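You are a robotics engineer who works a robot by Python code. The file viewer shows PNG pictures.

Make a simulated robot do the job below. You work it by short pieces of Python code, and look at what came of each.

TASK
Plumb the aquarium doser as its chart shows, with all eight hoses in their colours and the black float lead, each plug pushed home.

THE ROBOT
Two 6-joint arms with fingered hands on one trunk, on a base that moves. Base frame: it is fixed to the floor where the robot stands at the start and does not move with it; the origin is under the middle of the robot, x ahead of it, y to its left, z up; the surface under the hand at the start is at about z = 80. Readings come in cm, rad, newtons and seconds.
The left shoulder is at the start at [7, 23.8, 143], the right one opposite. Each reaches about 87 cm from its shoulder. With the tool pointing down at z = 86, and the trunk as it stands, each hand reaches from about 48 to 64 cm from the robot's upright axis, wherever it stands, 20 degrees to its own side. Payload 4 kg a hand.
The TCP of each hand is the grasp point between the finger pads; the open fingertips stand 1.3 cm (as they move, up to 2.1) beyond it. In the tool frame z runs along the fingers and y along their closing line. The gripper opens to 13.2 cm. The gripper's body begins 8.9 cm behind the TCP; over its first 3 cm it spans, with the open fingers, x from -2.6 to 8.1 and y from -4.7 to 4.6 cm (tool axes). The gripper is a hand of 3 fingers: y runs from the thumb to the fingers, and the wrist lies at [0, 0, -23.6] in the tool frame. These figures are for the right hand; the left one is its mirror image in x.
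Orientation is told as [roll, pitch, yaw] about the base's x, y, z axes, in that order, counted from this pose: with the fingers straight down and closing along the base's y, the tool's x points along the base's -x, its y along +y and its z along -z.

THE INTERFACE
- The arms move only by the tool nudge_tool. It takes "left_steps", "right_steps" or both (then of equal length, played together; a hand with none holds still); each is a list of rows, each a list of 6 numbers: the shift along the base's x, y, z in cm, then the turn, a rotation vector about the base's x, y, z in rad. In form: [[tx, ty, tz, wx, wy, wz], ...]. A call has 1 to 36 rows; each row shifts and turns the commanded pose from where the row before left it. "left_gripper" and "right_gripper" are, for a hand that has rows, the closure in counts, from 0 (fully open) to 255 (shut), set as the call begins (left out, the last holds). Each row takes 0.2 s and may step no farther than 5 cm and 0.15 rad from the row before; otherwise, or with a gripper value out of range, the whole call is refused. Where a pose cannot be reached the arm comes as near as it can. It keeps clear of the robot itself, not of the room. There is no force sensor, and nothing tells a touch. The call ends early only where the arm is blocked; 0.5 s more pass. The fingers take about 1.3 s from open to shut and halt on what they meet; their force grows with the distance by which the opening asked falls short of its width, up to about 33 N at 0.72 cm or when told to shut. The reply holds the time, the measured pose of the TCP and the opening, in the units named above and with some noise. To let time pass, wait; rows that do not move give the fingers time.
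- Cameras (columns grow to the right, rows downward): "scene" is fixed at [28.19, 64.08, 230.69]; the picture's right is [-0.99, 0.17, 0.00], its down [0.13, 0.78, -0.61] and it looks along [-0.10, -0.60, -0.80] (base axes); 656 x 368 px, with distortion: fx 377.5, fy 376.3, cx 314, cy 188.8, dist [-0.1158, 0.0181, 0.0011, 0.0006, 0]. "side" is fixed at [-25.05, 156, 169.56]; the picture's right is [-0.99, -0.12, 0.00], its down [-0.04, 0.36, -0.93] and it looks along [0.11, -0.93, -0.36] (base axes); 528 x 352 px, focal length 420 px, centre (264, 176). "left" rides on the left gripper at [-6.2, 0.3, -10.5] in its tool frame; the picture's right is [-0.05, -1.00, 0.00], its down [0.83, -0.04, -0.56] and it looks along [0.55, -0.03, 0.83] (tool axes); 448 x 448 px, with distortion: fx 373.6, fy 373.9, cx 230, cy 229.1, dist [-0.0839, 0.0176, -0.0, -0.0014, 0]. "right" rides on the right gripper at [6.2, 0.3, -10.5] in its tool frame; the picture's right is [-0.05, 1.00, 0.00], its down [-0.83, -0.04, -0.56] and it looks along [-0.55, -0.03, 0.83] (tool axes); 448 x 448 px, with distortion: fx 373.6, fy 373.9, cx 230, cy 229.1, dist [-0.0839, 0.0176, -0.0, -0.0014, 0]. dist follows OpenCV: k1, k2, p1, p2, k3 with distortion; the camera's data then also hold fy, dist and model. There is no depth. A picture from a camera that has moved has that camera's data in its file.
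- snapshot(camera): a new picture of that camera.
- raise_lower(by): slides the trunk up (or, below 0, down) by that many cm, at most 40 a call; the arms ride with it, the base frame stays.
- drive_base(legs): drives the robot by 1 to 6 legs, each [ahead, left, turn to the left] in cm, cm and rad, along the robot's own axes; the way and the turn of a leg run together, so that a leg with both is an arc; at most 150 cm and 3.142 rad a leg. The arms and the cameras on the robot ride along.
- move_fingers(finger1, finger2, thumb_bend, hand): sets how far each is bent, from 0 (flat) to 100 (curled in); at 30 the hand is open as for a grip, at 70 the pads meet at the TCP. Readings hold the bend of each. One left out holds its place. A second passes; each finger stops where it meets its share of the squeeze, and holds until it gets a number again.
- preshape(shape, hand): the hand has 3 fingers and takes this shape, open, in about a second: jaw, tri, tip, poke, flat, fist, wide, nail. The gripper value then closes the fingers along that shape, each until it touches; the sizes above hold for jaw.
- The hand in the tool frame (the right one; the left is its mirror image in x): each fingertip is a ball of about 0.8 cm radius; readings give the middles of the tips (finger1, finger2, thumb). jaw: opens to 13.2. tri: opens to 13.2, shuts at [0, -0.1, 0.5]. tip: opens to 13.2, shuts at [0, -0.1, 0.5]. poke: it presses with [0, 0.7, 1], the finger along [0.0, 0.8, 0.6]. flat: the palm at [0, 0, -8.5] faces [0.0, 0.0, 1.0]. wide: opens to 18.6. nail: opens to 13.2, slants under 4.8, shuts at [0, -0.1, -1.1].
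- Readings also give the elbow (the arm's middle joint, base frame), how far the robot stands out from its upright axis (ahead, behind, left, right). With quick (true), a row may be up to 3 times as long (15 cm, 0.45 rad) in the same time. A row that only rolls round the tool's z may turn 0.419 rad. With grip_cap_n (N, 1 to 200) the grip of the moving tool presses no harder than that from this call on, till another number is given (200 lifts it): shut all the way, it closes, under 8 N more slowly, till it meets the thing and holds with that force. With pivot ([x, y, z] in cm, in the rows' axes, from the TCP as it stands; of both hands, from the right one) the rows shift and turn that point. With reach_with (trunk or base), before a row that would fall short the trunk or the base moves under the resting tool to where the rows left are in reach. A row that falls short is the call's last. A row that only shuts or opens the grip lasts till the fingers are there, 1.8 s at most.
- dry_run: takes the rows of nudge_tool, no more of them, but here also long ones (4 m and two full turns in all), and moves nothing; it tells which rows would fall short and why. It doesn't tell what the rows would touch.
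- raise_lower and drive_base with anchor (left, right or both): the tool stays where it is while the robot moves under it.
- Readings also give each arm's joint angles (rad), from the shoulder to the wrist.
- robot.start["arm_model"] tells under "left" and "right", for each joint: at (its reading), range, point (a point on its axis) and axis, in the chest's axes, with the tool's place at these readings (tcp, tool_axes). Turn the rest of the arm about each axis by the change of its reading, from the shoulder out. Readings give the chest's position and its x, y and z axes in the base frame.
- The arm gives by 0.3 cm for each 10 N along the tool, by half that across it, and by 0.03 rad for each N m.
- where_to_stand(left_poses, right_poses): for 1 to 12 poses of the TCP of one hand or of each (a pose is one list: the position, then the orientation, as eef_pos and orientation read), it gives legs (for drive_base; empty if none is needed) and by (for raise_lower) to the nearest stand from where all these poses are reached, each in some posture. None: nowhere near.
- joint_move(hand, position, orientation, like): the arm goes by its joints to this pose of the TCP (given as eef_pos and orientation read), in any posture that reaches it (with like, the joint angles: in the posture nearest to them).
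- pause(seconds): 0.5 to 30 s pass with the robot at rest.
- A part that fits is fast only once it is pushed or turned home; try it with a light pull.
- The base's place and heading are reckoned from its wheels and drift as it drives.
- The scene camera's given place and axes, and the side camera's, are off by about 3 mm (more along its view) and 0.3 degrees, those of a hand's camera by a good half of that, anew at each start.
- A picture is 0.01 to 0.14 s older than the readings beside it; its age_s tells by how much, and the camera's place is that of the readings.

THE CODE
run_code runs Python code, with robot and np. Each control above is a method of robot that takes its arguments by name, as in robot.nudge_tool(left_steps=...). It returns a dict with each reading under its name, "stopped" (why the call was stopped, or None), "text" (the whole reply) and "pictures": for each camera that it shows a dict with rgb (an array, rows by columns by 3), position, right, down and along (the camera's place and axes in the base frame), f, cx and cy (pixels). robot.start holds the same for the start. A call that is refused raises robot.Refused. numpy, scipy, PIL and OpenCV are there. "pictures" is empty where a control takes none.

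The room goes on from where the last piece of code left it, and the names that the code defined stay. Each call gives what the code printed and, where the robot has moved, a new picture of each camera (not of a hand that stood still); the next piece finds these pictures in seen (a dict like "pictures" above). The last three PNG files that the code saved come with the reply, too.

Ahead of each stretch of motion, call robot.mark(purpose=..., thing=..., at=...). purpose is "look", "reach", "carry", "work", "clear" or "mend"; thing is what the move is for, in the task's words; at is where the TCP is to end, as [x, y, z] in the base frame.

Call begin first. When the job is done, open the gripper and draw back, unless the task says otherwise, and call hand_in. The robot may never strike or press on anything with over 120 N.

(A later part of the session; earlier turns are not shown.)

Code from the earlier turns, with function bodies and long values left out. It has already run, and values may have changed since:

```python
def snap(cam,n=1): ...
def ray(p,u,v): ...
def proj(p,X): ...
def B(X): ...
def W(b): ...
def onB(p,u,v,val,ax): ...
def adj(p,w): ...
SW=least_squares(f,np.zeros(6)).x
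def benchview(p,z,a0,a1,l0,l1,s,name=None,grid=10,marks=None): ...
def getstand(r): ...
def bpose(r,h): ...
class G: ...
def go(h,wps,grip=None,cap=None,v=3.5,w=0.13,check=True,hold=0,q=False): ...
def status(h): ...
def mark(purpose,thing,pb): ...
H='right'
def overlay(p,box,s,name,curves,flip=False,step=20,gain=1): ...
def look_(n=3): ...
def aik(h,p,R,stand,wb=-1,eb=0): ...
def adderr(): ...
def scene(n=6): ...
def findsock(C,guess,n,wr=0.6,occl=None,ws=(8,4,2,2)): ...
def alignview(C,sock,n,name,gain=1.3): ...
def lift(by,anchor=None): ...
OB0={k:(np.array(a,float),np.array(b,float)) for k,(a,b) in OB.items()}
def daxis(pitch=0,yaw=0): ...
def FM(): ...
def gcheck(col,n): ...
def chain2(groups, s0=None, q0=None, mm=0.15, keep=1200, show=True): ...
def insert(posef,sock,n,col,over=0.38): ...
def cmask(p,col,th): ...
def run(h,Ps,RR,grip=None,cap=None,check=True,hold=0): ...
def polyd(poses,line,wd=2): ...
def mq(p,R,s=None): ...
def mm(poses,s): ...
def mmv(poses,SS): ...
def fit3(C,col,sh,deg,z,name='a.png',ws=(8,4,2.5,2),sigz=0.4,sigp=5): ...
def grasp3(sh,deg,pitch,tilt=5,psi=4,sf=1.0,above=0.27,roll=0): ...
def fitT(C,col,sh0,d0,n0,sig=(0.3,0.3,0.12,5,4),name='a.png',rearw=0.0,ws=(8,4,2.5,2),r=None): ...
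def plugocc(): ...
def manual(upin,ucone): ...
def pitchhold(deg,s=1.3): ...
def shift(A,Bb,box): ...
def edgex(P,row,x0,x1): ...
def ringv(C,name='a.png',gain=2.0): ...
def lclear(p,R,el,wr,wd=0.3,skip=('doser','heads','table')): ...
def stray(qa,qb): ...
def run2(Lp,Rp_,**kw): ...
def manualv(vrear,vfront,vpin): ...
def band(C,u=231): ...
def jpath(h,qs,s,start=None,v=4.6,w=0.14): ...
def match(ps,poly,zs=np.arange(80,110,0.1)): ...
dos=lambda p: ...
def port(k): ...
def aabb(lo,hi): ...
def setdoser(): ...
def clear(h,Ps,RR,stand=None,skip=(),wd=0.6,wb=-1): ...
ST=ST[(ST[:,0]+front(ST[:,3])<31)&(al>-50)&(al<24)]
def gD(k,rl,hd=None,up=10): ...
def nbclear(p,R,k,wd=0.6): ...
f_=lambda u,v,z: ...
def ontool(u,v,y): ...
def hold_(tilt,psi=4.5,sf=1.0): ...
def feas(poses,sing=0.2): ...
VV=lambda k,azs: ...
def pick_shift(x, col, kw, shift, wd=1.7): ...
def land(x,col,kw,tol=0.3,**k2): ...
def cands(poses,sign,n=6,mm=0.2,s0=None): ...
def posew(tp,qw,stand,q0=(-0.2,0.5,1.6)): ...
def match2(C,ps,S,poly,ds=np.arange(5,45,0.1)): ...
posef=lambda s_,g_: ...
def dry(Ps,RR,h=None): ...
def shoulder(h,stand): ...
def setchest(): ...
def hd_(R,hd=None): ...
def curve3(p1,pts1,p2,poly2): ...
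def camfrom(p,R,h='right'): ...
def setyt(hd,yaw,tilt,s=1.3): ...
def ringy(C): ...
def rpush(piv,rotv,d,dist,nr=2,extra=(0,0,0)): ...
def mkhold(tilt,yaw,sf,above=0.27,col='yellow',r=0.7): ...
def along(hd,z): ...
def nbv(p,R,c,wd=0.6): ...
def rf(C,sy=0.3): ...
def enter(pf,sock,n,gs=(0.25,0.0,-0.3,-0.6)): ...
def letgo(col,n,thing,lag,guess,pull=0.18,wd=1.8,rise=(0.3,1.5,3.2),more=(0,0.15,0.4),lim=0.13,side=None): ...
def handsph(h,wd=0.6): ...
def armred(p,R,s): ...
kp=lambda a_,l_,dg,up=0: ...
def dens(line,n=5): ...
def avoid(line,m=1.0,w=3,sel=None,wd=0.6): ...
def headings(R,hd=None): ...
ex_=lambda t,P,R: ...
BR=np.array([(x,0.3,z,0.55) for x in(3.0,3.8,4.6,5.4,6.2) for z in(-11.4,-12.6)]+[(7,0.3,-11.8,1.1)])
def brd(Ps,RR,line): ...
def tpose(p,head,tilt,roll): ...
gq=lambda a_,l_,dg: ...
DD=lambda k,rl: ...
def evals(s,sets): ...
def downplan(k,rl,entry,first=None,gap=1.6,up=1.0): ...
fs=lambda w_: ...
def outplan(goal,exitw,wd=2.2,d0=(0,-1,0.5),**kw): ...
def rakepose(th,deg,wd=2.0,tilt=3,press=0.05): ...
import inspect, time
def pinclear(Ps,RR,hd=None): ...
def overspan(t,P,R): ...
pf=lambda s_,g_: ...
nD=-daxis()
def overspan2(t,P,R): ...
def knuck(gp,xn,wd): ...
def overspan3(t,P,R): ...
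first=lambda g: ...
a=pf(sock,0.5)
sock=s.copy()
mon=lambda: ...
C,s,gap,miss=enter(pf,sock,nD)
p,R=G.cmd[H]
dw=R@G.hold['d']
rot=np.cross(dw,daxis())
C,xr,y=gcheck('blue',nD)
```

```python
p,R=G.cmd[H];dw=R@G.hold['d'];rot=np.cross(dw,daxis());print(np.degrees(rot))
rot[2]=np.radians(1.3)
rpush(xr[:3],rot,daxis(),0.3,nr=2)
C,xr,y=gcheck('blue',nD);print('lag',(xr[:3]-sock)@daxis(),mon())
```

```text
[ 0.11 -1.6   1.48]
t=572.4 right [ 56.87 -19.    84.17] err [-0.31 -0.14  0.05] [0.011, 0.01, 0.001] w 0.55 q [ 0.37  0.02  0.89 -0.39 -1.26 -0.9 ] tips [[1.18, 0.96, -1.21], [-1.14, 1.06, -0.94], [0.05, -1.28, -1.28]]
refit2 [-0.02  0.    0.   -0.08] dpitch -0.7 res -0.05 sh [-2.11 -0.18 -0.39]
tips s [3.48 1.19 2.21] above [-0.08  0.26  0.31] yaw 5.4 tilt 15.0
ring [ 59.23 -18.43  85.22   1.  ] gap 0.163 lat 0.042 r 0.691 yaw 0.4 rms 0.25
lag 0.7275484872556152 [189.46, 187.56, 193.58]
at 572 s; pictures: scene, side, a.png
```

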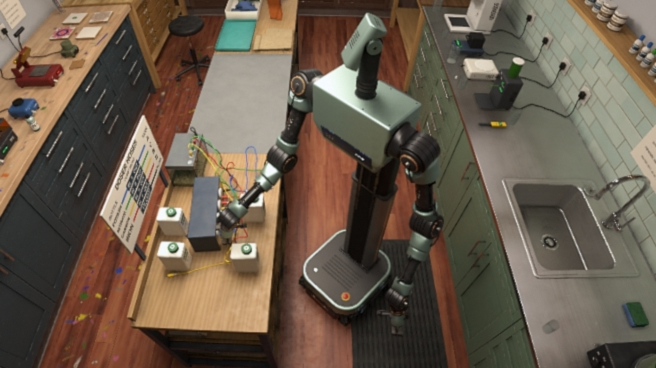

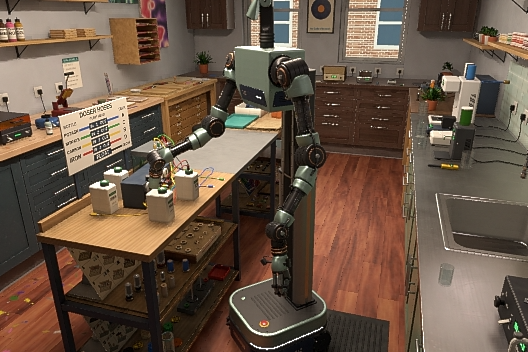

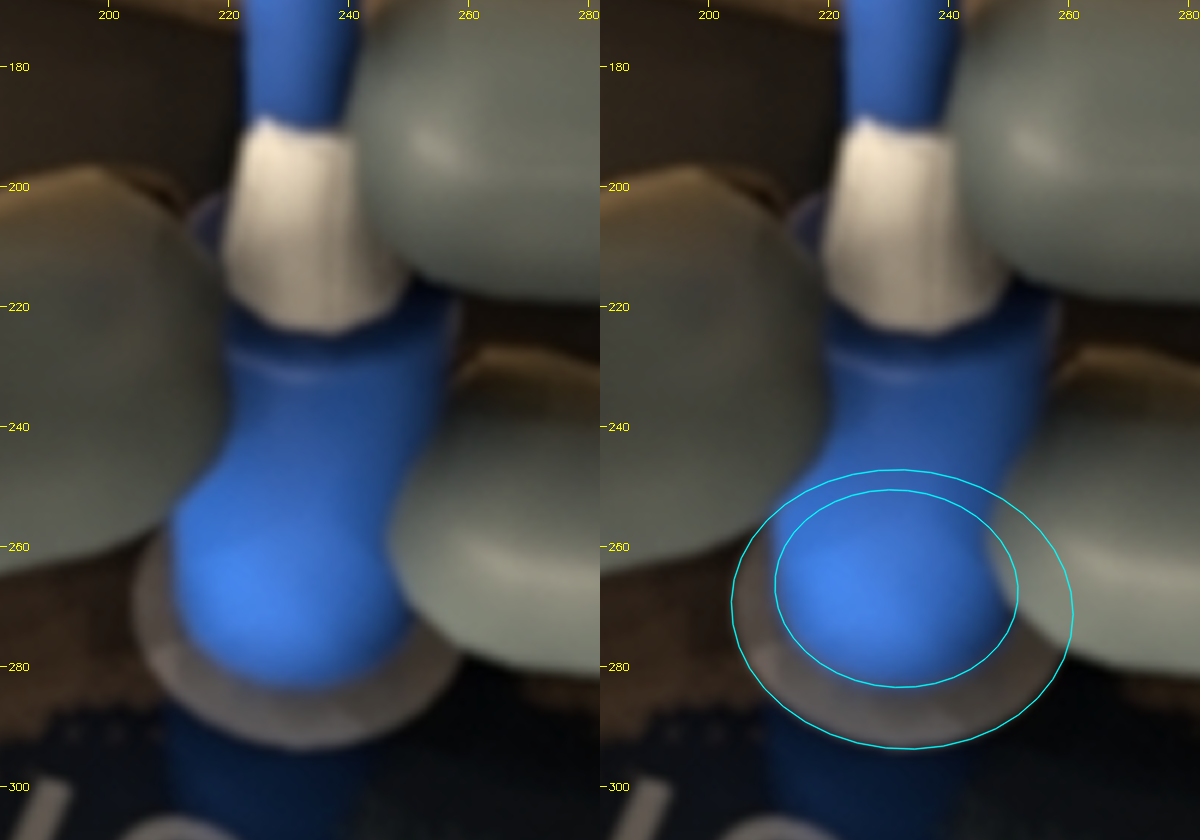

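```python
p,R=G.cmd[H];dw=R@G.hold['d'];rot=np.cross(dw,daxis());print(np.degrees(rot))
rot[2]=np.radians(0.3);rot[1]-=np.radians(0.4)
rpush(xr[:3],rot,daxis(),0.2,nr=2,extra=(0,-0.02,-0.03))
C,xr,y=gcheck('blue',nD);print('lag',(xr[:3]-sock)@daxis(),mon())
```

```text
[ 0.04 -0.61  0.46]
t=573.0 right [ 56.96 -18.92  84.14] err [-0.45 -0.05  0.09] [0.013, 0.013, 0.006] w 0.55 q [ 0.36  0.02  0.89 -0.4  -1.25 -0.9 ] tips [[1.18, 0.96, -1.21], [-1.14, 1.06, -0.94], [0.05, -1.28, -1.28]]
refit2 [-0.    0.01  0.   -0.06] dpitch -0.1 res -0.04 sh [-2.11 -0.17 -0.39]
tips s [3.48 1.19 2.2 ] above [-0.08  0.26  0.31] yaw 5.4 tilt 15.2
ring [ 59.44 -18.45  85.07   1.01] gap 0.027 lat 0.049 r 0.693 yaw 0.1 rms 0.28
lag 0.9285276670704151 [189.45, 187.58, 193.59]
at 573 s; pictures: scene, side, a.png
```

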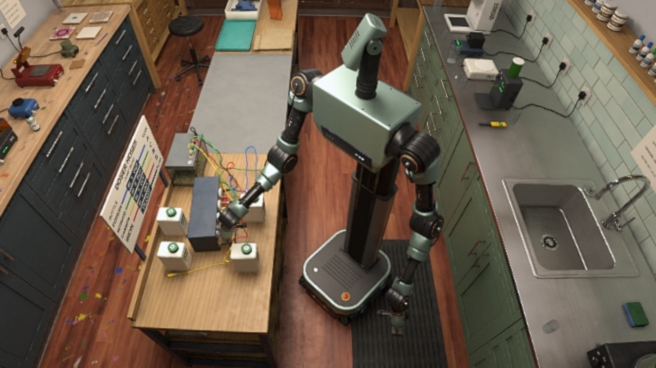

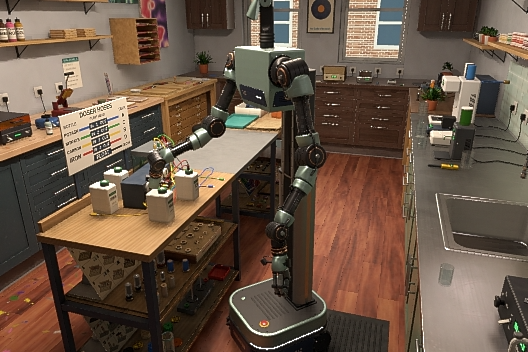

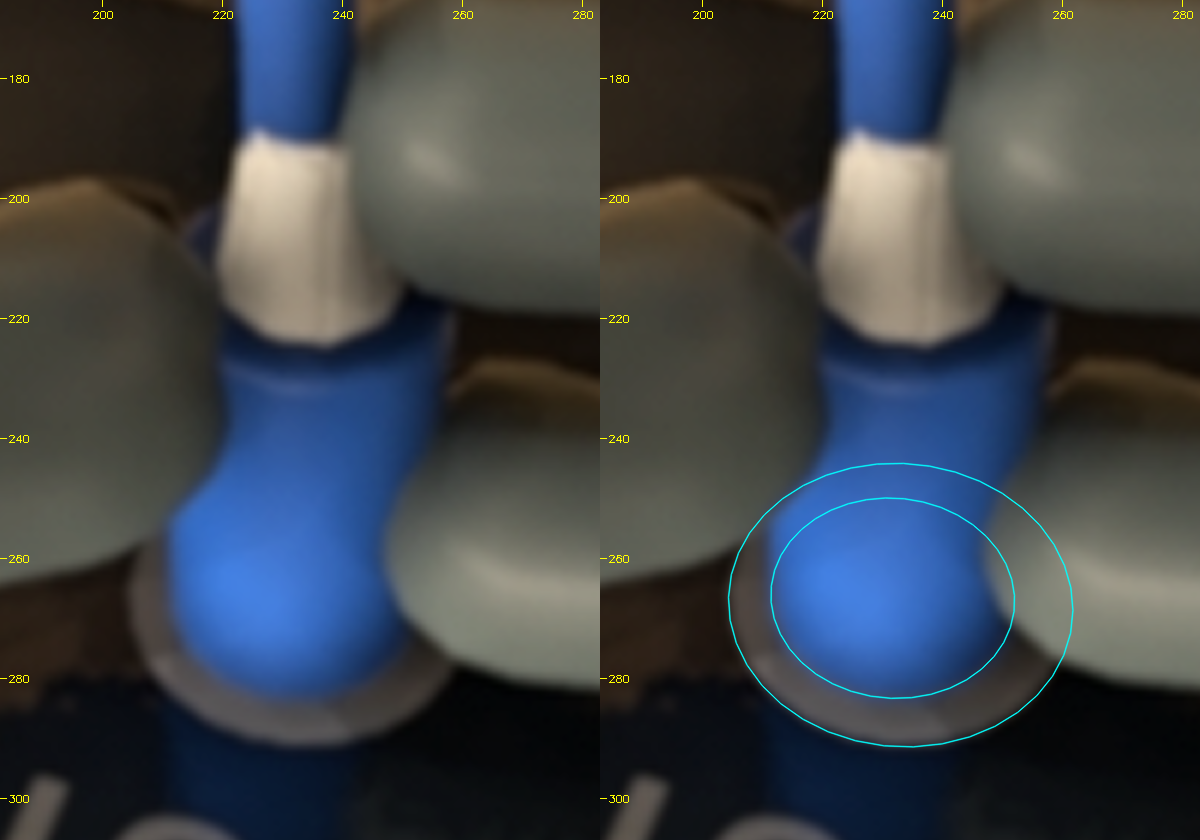

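```python
C=letgo('blue',nD,'blue hose plug in OUT 1',0.66,sock,rise=(0.3,1.3,2.6),more=(0.05,0.5,0.9))
print(mon())
S=scene(8);overlay(S,np.array([170,130,300,280]),6,'b.png',[]);Sd=snap('side',6);overlay(Sd,np.array([100,110,240,230]),7,'c.png',[])
```

```text
t=573.7 right [ 56.84 -19.05  84.36] err [ 0.27 -0.11  0.31] [0.011, 0.007, 0.006] w 0.44 q [ 0.35  0.01  0.93 -0.41 -1.26 -0.9 ] tips [[1.18, 0.96, -1.21], [-1.14, 1.06, -0.94], [0.02, -1.24, -1.22]]
refit2 [-0.01  0.   -0.    0.21] dpitch -2.2 res -0.43 sh [-2.08 -0.17 -0.34]
tips s [3.46 1.19 2.16] above [-0.16  0.27  0.23] yaw 5.2 tilt 17.4
ring [ 58.59 -18.52  85.     1.01] gap -0.014 lat 0.055 r 0.686 yaw 0.4 rms 0.35
t=575.0 right [ 54.91 -18.5   86.76] err [-0.13 -0.21  0.32] [0.011, 0.007, 0.006] w 2.01 q [ 0.28 -0.02  1.1  -0.43 -1.36 -0.93] tips [[1.24, 1.91, -1.06], [-1.22, 1.72, -1.14], [0.0, -1.79, -1.21]]
ring [ 58.51 -18.38  85.38   0.96] gap 0.130 lat 0.050 r 0.712 yaw -1.5 rms 0.32
[189.44, 187.54, 193.6]
at 575 s; pictures: scene, right, side, a.png, b.png, c.png
```

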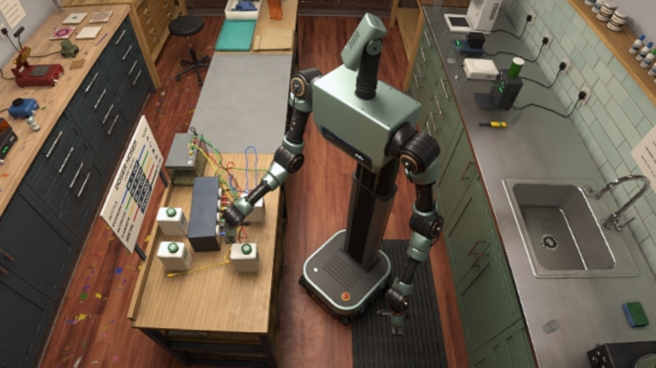

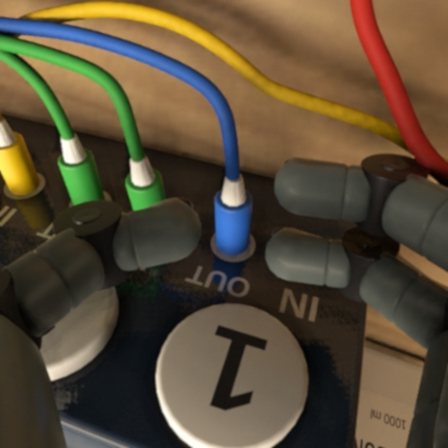

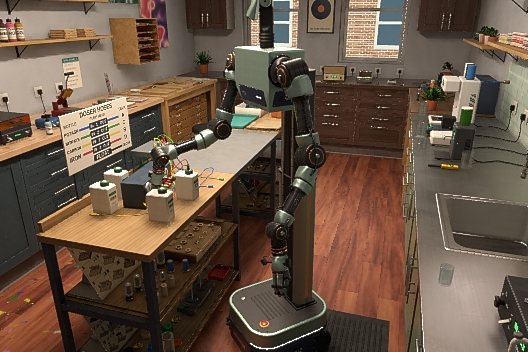

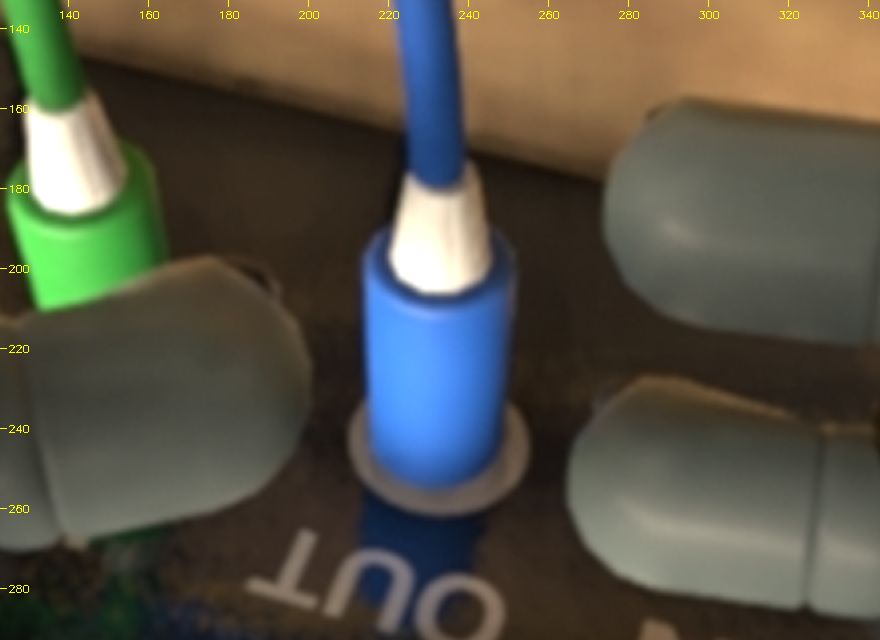

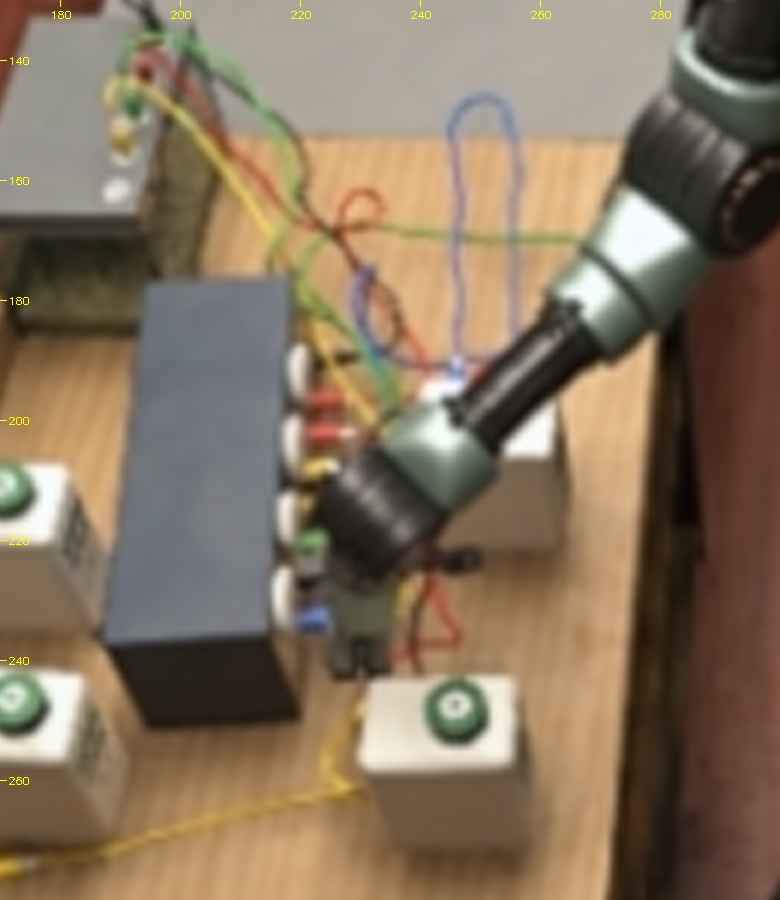

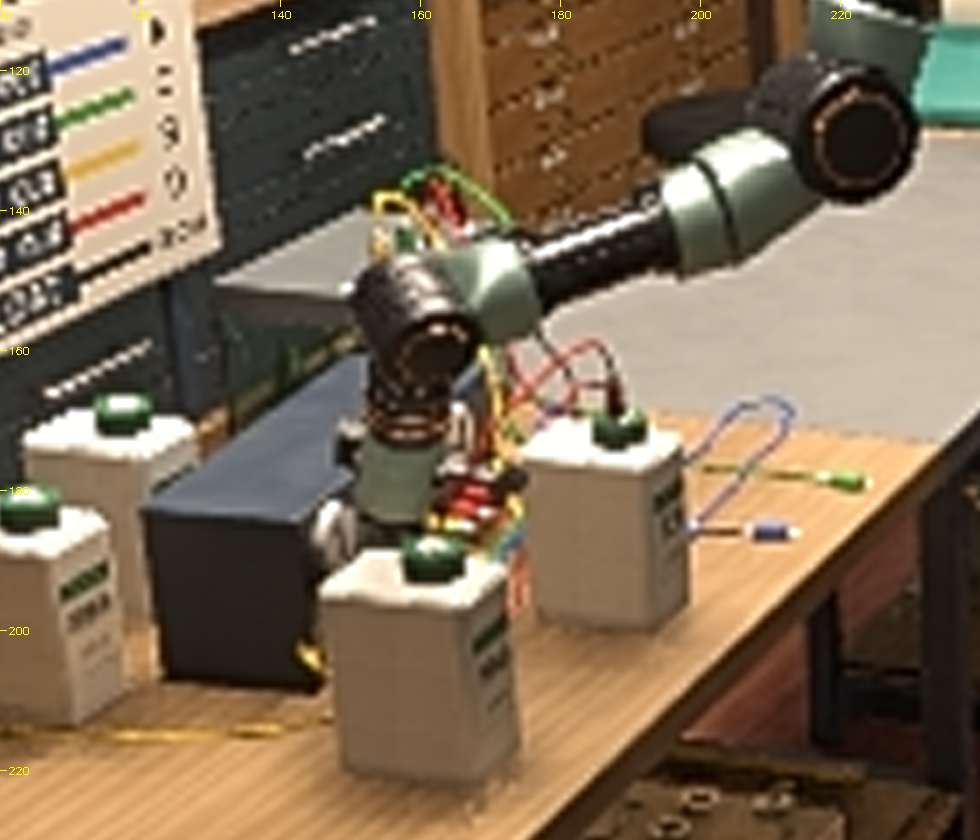

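```python
print(ST.min(0),ST.max(0),ST.shape)
dr=np.array([-1.0,-2.0,0])
b1f=gq(45.6,-41,95);b1b=gq(49.7,-41,95);b2l=gq(39,-43.5,182);g1=gq(36.5,-57,178)
st=getstand(G.r)
for nm,g in [('b1f',b1f),('b1b',b1b),('in1',gD('in1',14)),('b2l',b2l),('g1',g1)]:
    print(nm,[(np.round(aik(H,p,R,st,-1)[0],2).tolist(),round(float(aik(H,p,R,st,-1)[1]),2)) for p,R in g[:1]])
t0=time.time()
o=chain2([[('b1f',b1f)],[('in1',gD('in1',14))],[('b1b',b1b)],VV('POTASH',range(0,360,45)),[('b2l',b2l)],VV('A',(120,142,165,190)),[('g1',g1)],VV('NITRATE',range(90,271,30))]);print(time.time()-t0)
```

```text
[ -14.  -136.   119.     0.1] [  6.   23.  149.    1.6] (51786, 4)
b1f [([-0.47, 0.61, 1.42, 0.81, -0.91, -2.75], 0.25)]
b1b [([-0.36, 0.63, 1.29, 0.87, -0.94, -2.83], 0.17)]
in1 [([0.5, 0.01, 0.72, -0.27, -1.28, -0.92], 0.08)]
b2l [([-0.47, 0.53, 1.49, 0.63, -1.14, 2.13], 0.69)]
g1 [([-0.75, 0.75, 1.41, 0.96, -0.82, 2.05], 0.4)]
('b1f', [-4.0, -28.0, 144.0, 0.8], 0.31, [-0.67, 0.79, 1.6, 0.91, -0.83, -2.58])
('in1', [-4.0, -28.0, 144.0, 0.8], 0.18, [0.34, 0.07, 1.1, -0.2, -1.49, -0.96])
('b1b', [-4.0, -28.0, 144.0, 0.8], 0.32, [-0.56, 0.81, 1.49, 0.99, -0.87, -2.68])
('POTASH225', [-4.0, 5.0, 144.0, 0.2], 0.28, [-0.46, 0.24, 1.69, 2.11, -0.57, -0.56])
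('b2l', [-4.0, 5.0, 144.0, 0.2], 0.3, [0.05, 0.68, 0.94, 0.7, -1.26, 1.25])
('A190', [-4.0, 5.0, 119.0, 0.2], 0.26, [0.46, 0.96, 0.9, 2.11, -0.52, 0.14])
('g1', [-6.0, 11.0, 119.0, 0.1], 0.2, [0.34, 1.11, 0.86, 0.92, -1.65, 0.99])
('NITRATE180', [-8.0, 11.0, 119.0, 0.1], 0.16, [0.67, 0.32, 1.13, 0.33, -0.36, 1.39])
cost 328.8506774902344
22.708630561828613
at 575 s; pictures: none, as the robot has not moved
```

```python
hov=tpose((44.6,-50.5,91.5),93,3,0);print(aik(H,hov[0],hov[1],getstand(G.r),-1)[:2])
def overspan4(t,P,R):
    need=np.interp(P[:,1],[-50.5,-48,-44,-34,-29],[90,95,99,100,96.5])
    amin=np.interp(P[:,1],[-51,-47,-40,-30],[40,46,53,55])
    return np.r_[np.clip(need-P[:,2],0,None)*0.7,np.clip(amin-P[:,0],0,None)*0.7,np.clip(P[:,2]-103,0,None)*0.5,np.clip(P[:,0]-57.5,0,None)*1.0]
exitw=[((54.1,-18.6,87.7),3,9,16),((54.1,-21.8,88.4),4,7,13),((54.1,-25.0,89.5),7,3,8),((54.6,-26.9,92.5),10,0,4),((55.9,-27.2,97),14,1,3)]
Ps,RR=outplan(hov,exitw,wd=2.0,d0=(0,-0.6,0.8),d1=(-0.5,-0.2,-1),extra=overspan4,skip=('pI',))
print(np.round(RR[::3,:,2],2).tolist())
```

```text
(array([-1.04,  1.34,  1.87,  0.94, -0.61, -1.95]), np.float64(0.11023772765155515))
rows 17 minmargin 0.11@16 maxstep 0.24 endq [-1.04  1.34  1.87  0.94 -0.61 -1.95] elbowz 117 {'FR': (2.7, 3, 0), 'FL': (3.0, 0, 8), 'heads': (1.23, 0, 1), 'doser': (2.12, 0, 1)}
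bracket [ 1.7 -0.2  0.3  0.2  3.   6.   8.7 11.4 13.8 15.6 17.  18.2] hand [-0.8 -0.1  1.1 -0.2  3.   3.8  4.2  4.8  5.9  7.3  8.3  9.8 12.  14.3 15.8 17. ]
[[55, -19, 87], [54, -26, 89], [55, -29, 95], [56, -31, 99], [55, -37, 100], [52, -43, 99], [48, -48, 96], [45, -50, 93], [45, -50, 92]]
[[0.23, -0.27, -0.93], [0.04, -0.09, -0.99], [0.03, -0.04, -1.0], [0.0, -0.07, -1.0], [-0.01, -0.1, -0.99], [-0.01, 0.03, -1.0]]
at 575 s; pictures: none, as the robot has not moved
```

```python
mark('reach','second blue hose',(44.6,-50.5,80))
if dry(Ps,RR):
    run(H,Ps,RR);status(H);adderr();lift(-4.5);adderr()
    C=look_(4);overlay(C,np.array([0,0,448,448]),2,'a.png',[],step=50)
    S=scene(8);benchview(S,80.4,32,80,-82,-5,11,'b.png',grid=5);Sd=snap('side',6);overlay(Sd,np.array([130,120,240,220]),8,'c.png',[])
```

```text
t=578.9 right [ 44.61 -50.67  91.61] err [ 0.01 -0.17  0.11] [-0.001, 0.023, 0.003] w 1.77 q [-1.02  1.34  1.86  1.01 -0.63 -2.02] tips [[1.16, 1.68, -1.01], [-1.23, 1.6, -1.19], [0.0, -1.79, -1.21]]
t=580.1 right [ 44.61 -50.56  87.22] err [ 0.01 -0.06  0.22] [-0.002, 0.016, 0.002] w 1.85 q [-1.03  1.36  1.86  1.   -0.61 -1.99] tips [[1.29, 1.7, -1.05], [-1.19, 1.68, -1.05], [0.0, -1.79, -1.21]]
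[ -4.42 -29.21 143.48   0.76]
at 580 s; pictures: scene, right, left, side, a.png, b.png, c.png
```

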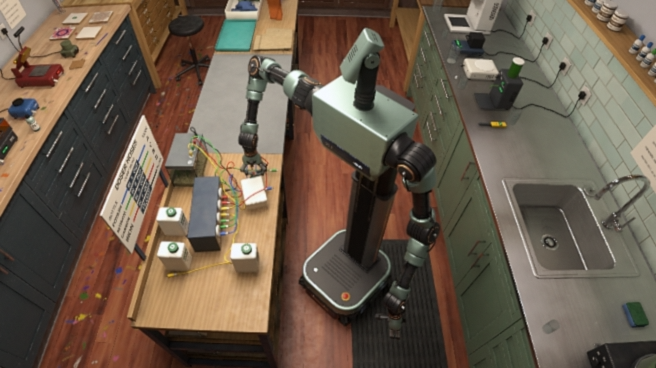

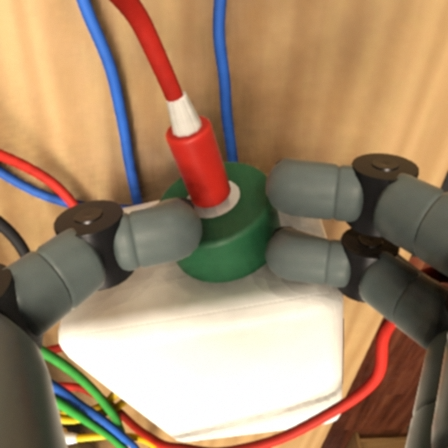

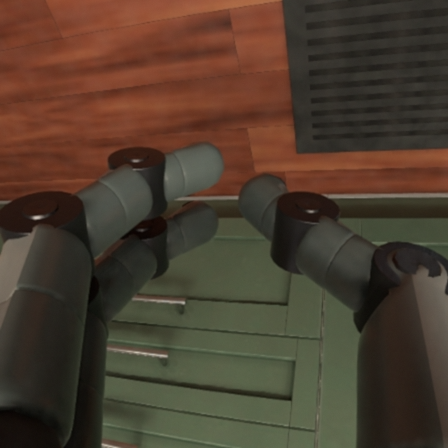

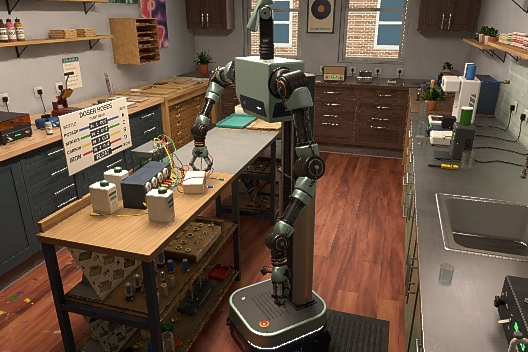

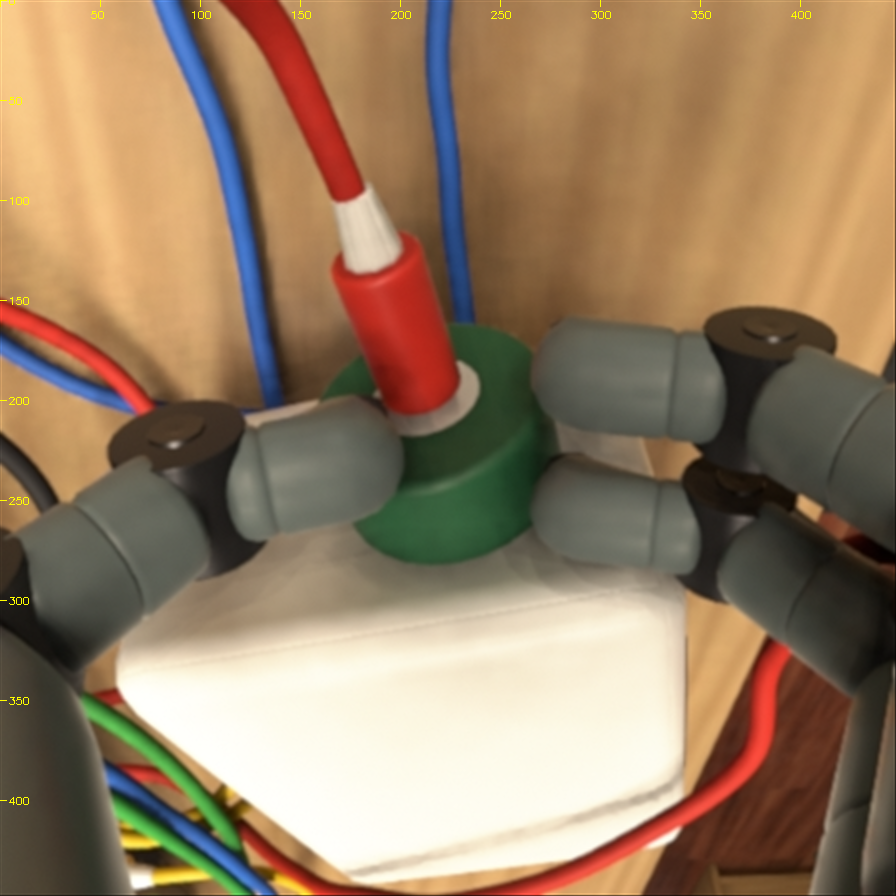

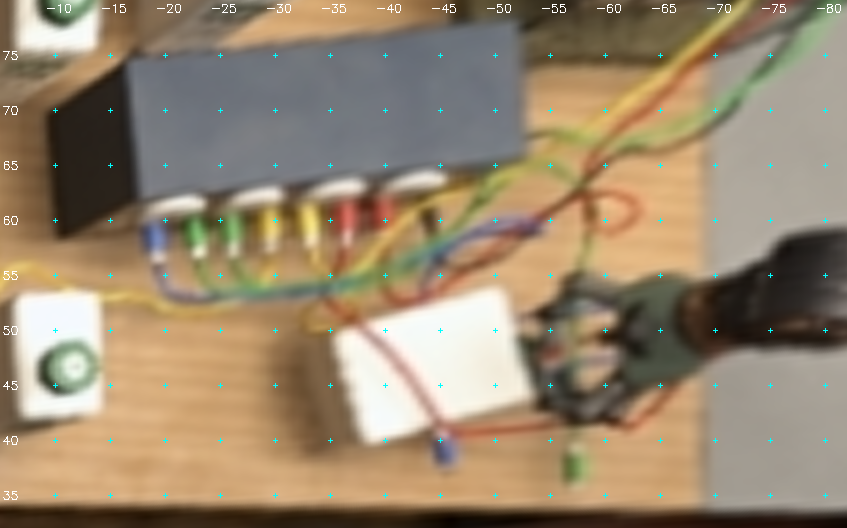

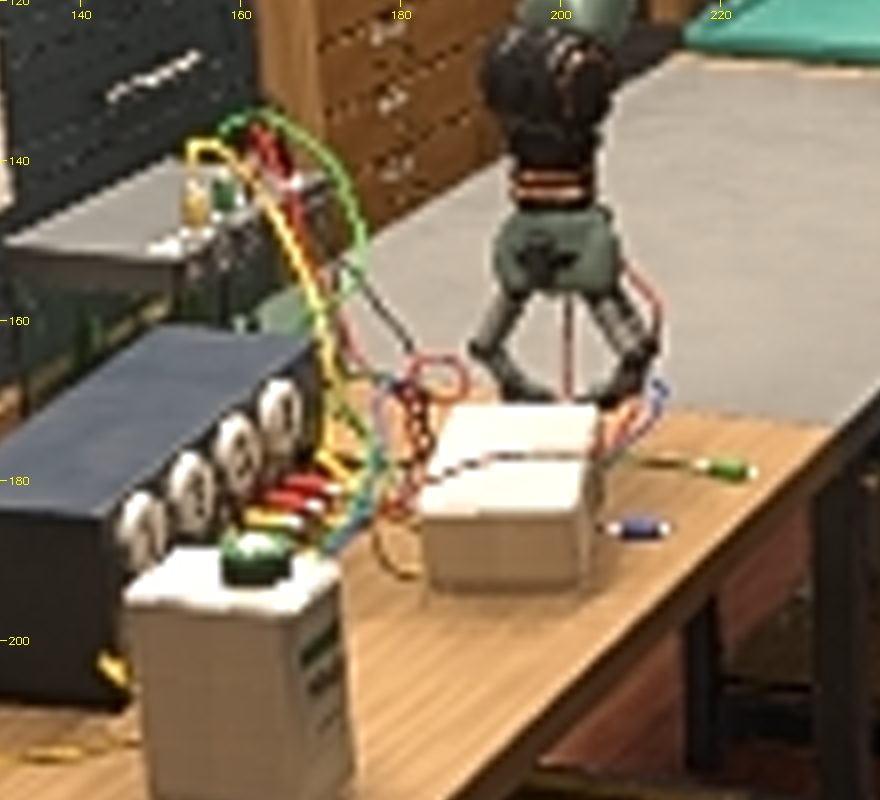

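```python
S=scene(16);overlay(S,np.array([215,140,285,220]),13,'a.png',[],step=10)
Sd=snap('side',16);overlay(Sd,np.array([165,135,225,200]),15,'b.png',[],step=10)
C=look_(6);overlay(C,np.array([0,0,448,448]),2.2,'c.png',[],step=50,gain=0.85)
print(mon());print(G.r['text'][:1500])
```

```text
[189.46, 187.56, 193.6]
t: 580.1
left_eef_pos: [-13.3, 25.0, 66.31]
left_orientation: [0.19, 0.232, -0.435]
left_gripper_width: 0.57
left_shape: jaw
left_bend: [69.0, 68.0, 68.0]
left_fingertips: [[-1.23, 0.94, 0.51], [1.2, 1.13, 0.65], [0.06, -1.17, 0.38]]
left_joint angles: [-0.159, 0.316, 0.0, 0.894, 0.037, -0.696, 0.565]
left_elbow: [-23.48, 3.18, 112.78]
right_eef_pos: [34.95, -57.66, 87.22]
right_orientation: [0.016, -0.051, 1.446]
right_gripper_width: 1.85
right_shape: nail
right_bend: [70.0, 70.0, 54.0]
right_fingertips: [[1.29, 1.7, -1.05], [-1.19, 1.68, -1.05], [0.0, -1.79, -1.21]]
right_joint angles: [-1.033, 1.361, 0.0, 1.864, 0.998, -0.614, -1.99]
right_elbow: [22.95, -72.53, 137.43]
trunk travel left (down, up): [-88.0, 6.0]
robot x, y, heading: [-9.52, -27.97, 0.582]
stands out: [31.2, 26.6, 49.9, 63.4]
chest position: [-7.77, -28.85, 143.55]
chest axes: [[0.8381, 0.5455, -0.0068], [-0.5454, 0.8381, 0.0103], [0.0114, -0.005, 0.9999]]
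at 580 s; pictures: a.png, b.png, c.png
```

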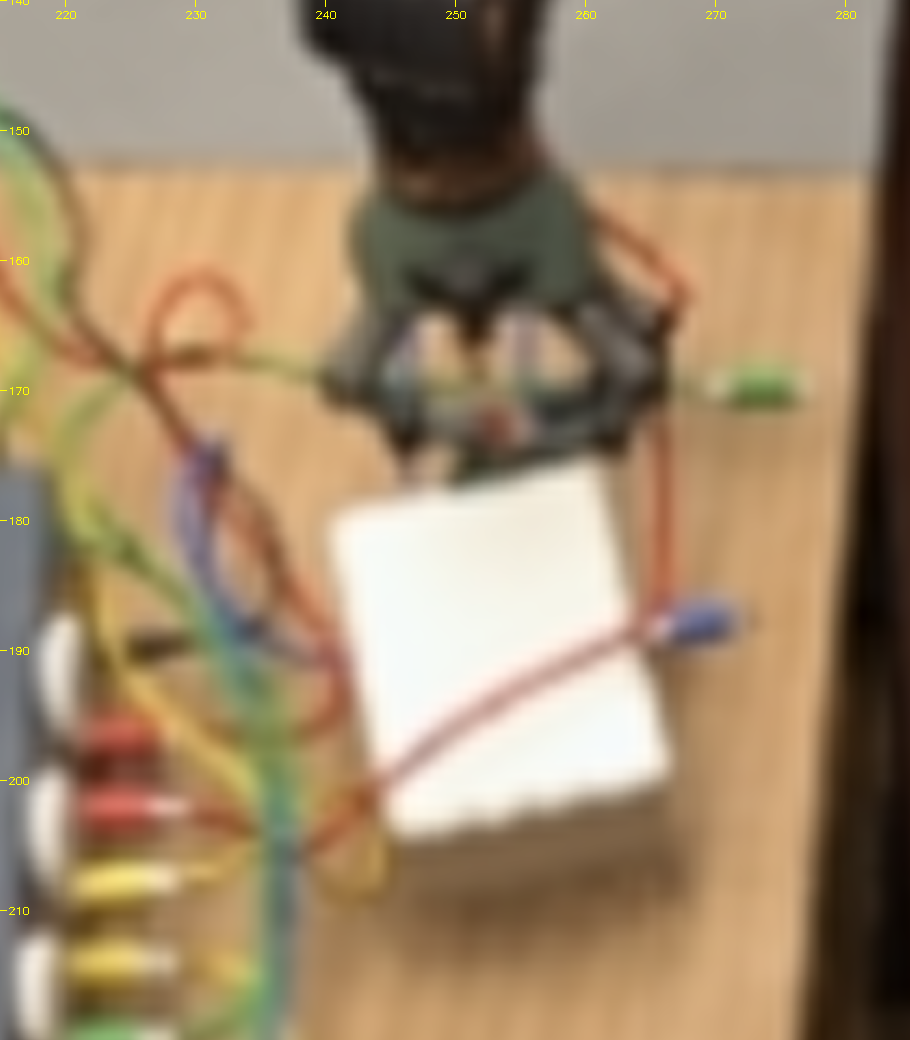

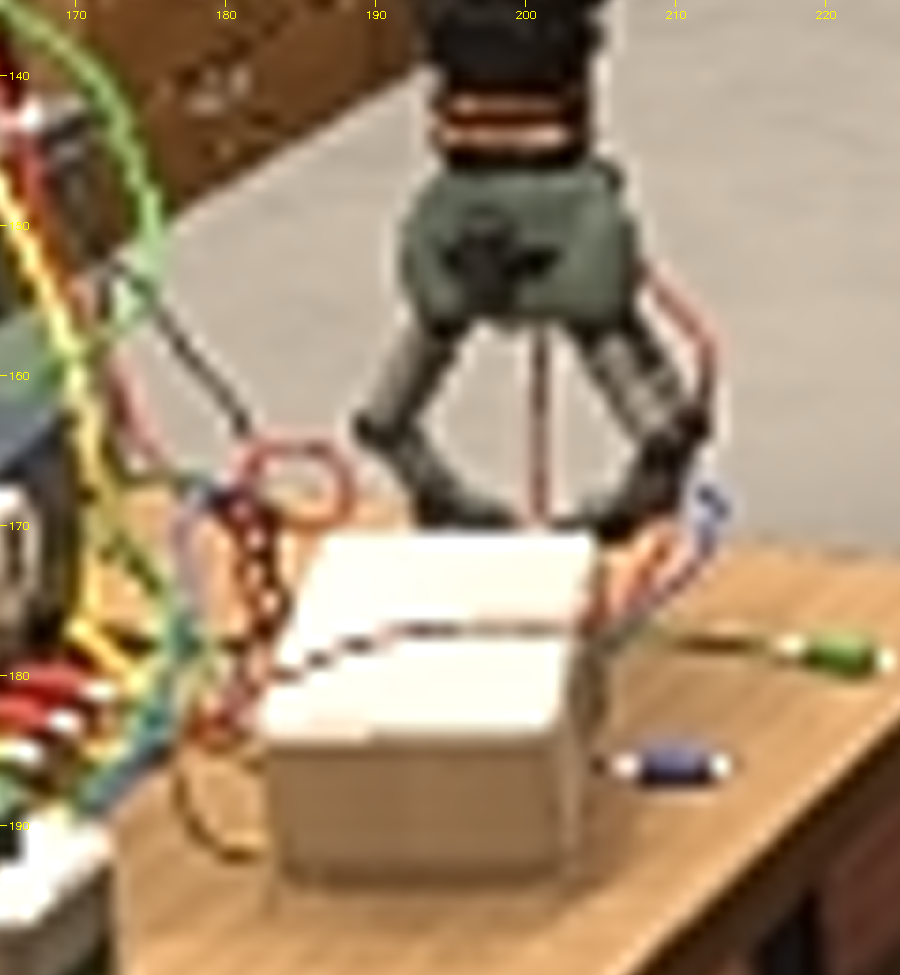

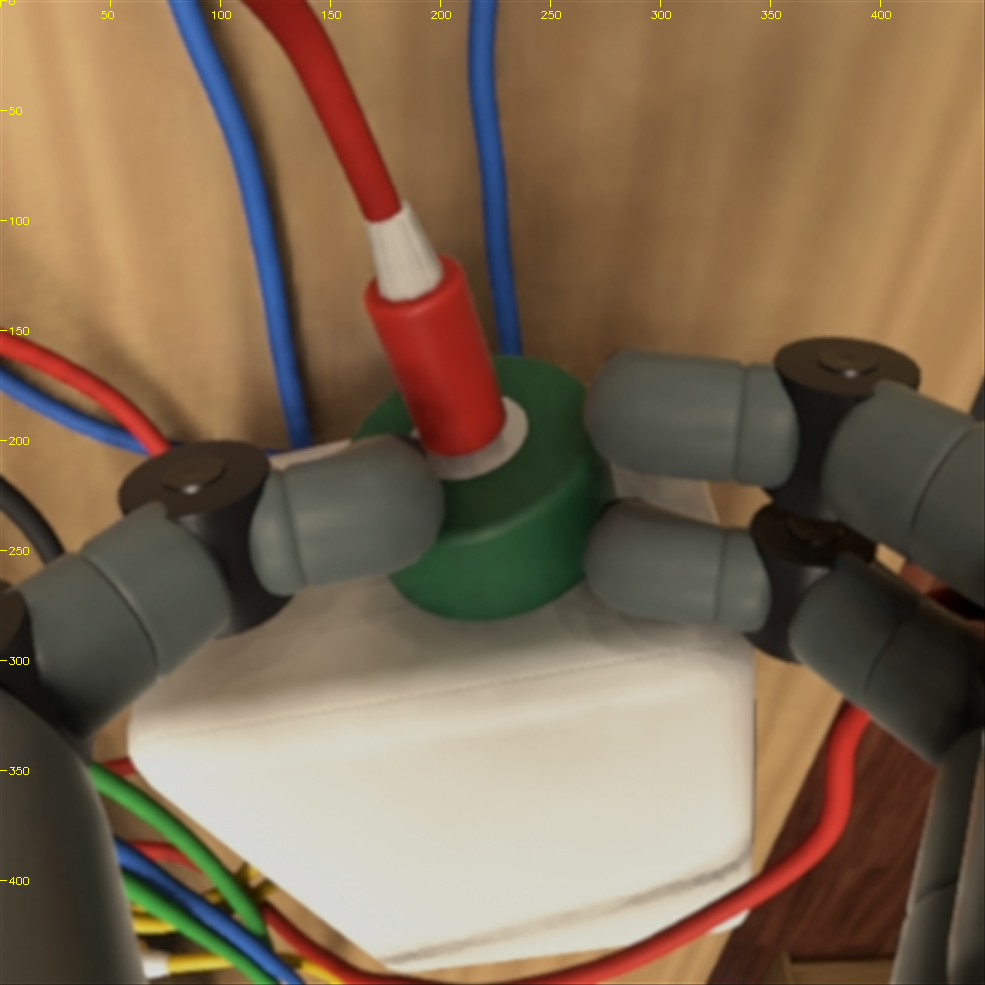

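```python
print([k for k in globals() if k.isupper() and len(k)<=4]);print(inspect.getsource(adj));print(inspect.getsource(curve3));print(OB0['FR'],OB0['cFR'],SW)
def tri2(Pa,ua,Pb,ub):
    o1,w1=ray(Pa,*ua);o2,w2=ray(Pb,*ub);t=np.linalg.lstsq(np.c_[w1,-w2],o2-o1,rcond=None)[0];a=o1+w1*t[0];b=o2+w2*t[1];return B((a+b)/2),np.linalg.norm(a-b)
for a,b in [((240.3,179.3),(187,170.5)),((260.5,175),(204.5,170.5)),((266.5,199.5),(202,184)),((245,204),(182.5,184))]:
    print(tri2(S,a,Sd,b),onB(S,*a,87.0,2))
p,R=bpose(G.r,H);so=np.array([-1.0,-2.0,0])
Bc=p-so+BR[:,:3]@R.T;print(Bc[[0,-1]])
overlay(S,np.array([215,140,285,220]),13,'a.png',[proj(S,W(c)) for c in Bc]+[proj(S,W(p-so))],step=10)
overlay(Sd,np.array([165,135,225,200]),15,'b.png',[proj(Sd,W(c)) for c in Bc]+[proj(Sd,W(p-so))],step=10)
```

```text
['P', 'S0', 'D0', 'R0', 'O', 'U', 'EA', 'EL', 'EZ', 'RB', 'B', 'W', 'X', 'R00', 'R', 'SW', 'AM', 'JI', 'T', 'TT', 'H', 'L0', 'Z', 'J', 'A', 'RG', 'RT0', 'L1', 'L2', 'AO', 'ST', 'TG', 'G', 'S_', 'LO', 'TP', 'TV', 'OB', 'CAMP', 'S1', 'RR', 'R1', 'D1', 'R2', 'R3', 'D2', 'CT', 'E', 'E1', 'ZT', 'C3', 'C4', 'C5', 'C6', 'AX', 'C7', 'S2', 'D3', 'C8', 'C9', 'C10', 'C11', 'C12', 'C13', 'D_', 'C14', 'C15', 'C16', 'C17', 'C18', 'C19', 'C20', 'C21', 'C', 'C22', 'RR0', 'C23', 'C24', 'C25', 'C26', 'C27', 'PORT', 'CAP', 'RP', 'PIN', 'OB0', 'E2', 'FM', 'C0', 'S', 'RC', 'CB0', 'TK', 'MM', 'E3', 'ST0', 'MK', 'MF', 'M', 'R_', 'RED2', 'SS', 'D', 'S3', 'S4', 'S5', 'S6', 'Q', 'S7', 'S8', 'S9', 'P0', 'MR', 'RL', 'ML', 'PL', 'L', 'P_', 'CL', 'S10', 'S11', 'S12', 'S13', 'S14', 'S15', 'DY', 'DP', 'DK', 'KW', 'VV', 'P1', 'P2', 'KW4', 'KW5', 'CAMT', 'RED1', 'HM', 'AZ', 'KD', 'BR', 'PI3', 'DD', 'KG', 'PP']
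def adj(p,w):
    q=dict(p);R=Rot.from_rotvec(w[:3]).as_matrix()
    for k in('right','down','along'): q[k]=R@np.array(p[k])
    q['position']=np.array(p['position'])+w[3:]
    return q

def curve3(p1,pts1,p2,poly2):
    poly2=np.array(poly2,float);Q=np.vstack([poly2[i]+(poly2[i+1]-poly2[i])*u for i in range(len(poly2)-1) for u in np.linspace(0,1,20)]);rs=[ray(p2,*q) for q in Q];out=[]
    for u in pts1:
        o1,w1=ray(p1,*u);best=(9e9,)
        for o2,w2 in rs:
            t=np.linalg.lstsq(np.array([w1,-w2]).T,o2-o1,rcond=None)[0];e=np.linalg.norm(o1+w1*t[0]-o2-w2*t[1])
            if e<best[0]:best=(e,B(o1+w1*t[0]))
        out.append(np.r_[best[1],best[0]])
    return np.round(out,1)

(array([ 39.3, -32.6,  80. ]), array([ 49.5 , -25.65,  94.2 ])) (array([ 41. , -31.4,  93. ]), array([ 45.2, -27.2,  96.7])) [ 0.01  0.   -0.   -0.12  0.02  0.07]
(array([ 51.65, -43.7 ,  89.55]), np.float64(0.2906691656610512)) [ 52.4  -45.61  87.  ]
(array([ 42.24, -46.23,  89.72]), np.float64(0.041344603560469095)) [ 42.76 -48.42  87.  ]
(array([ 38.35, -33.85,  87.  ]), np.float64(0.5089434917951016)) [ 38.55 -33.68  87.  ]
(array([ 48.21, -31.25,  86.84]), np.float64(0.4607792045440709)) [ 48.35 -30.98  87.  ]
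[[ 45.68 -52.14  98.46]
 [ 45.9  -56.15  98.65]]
at 580 s; pictures: a.png, b.png
```

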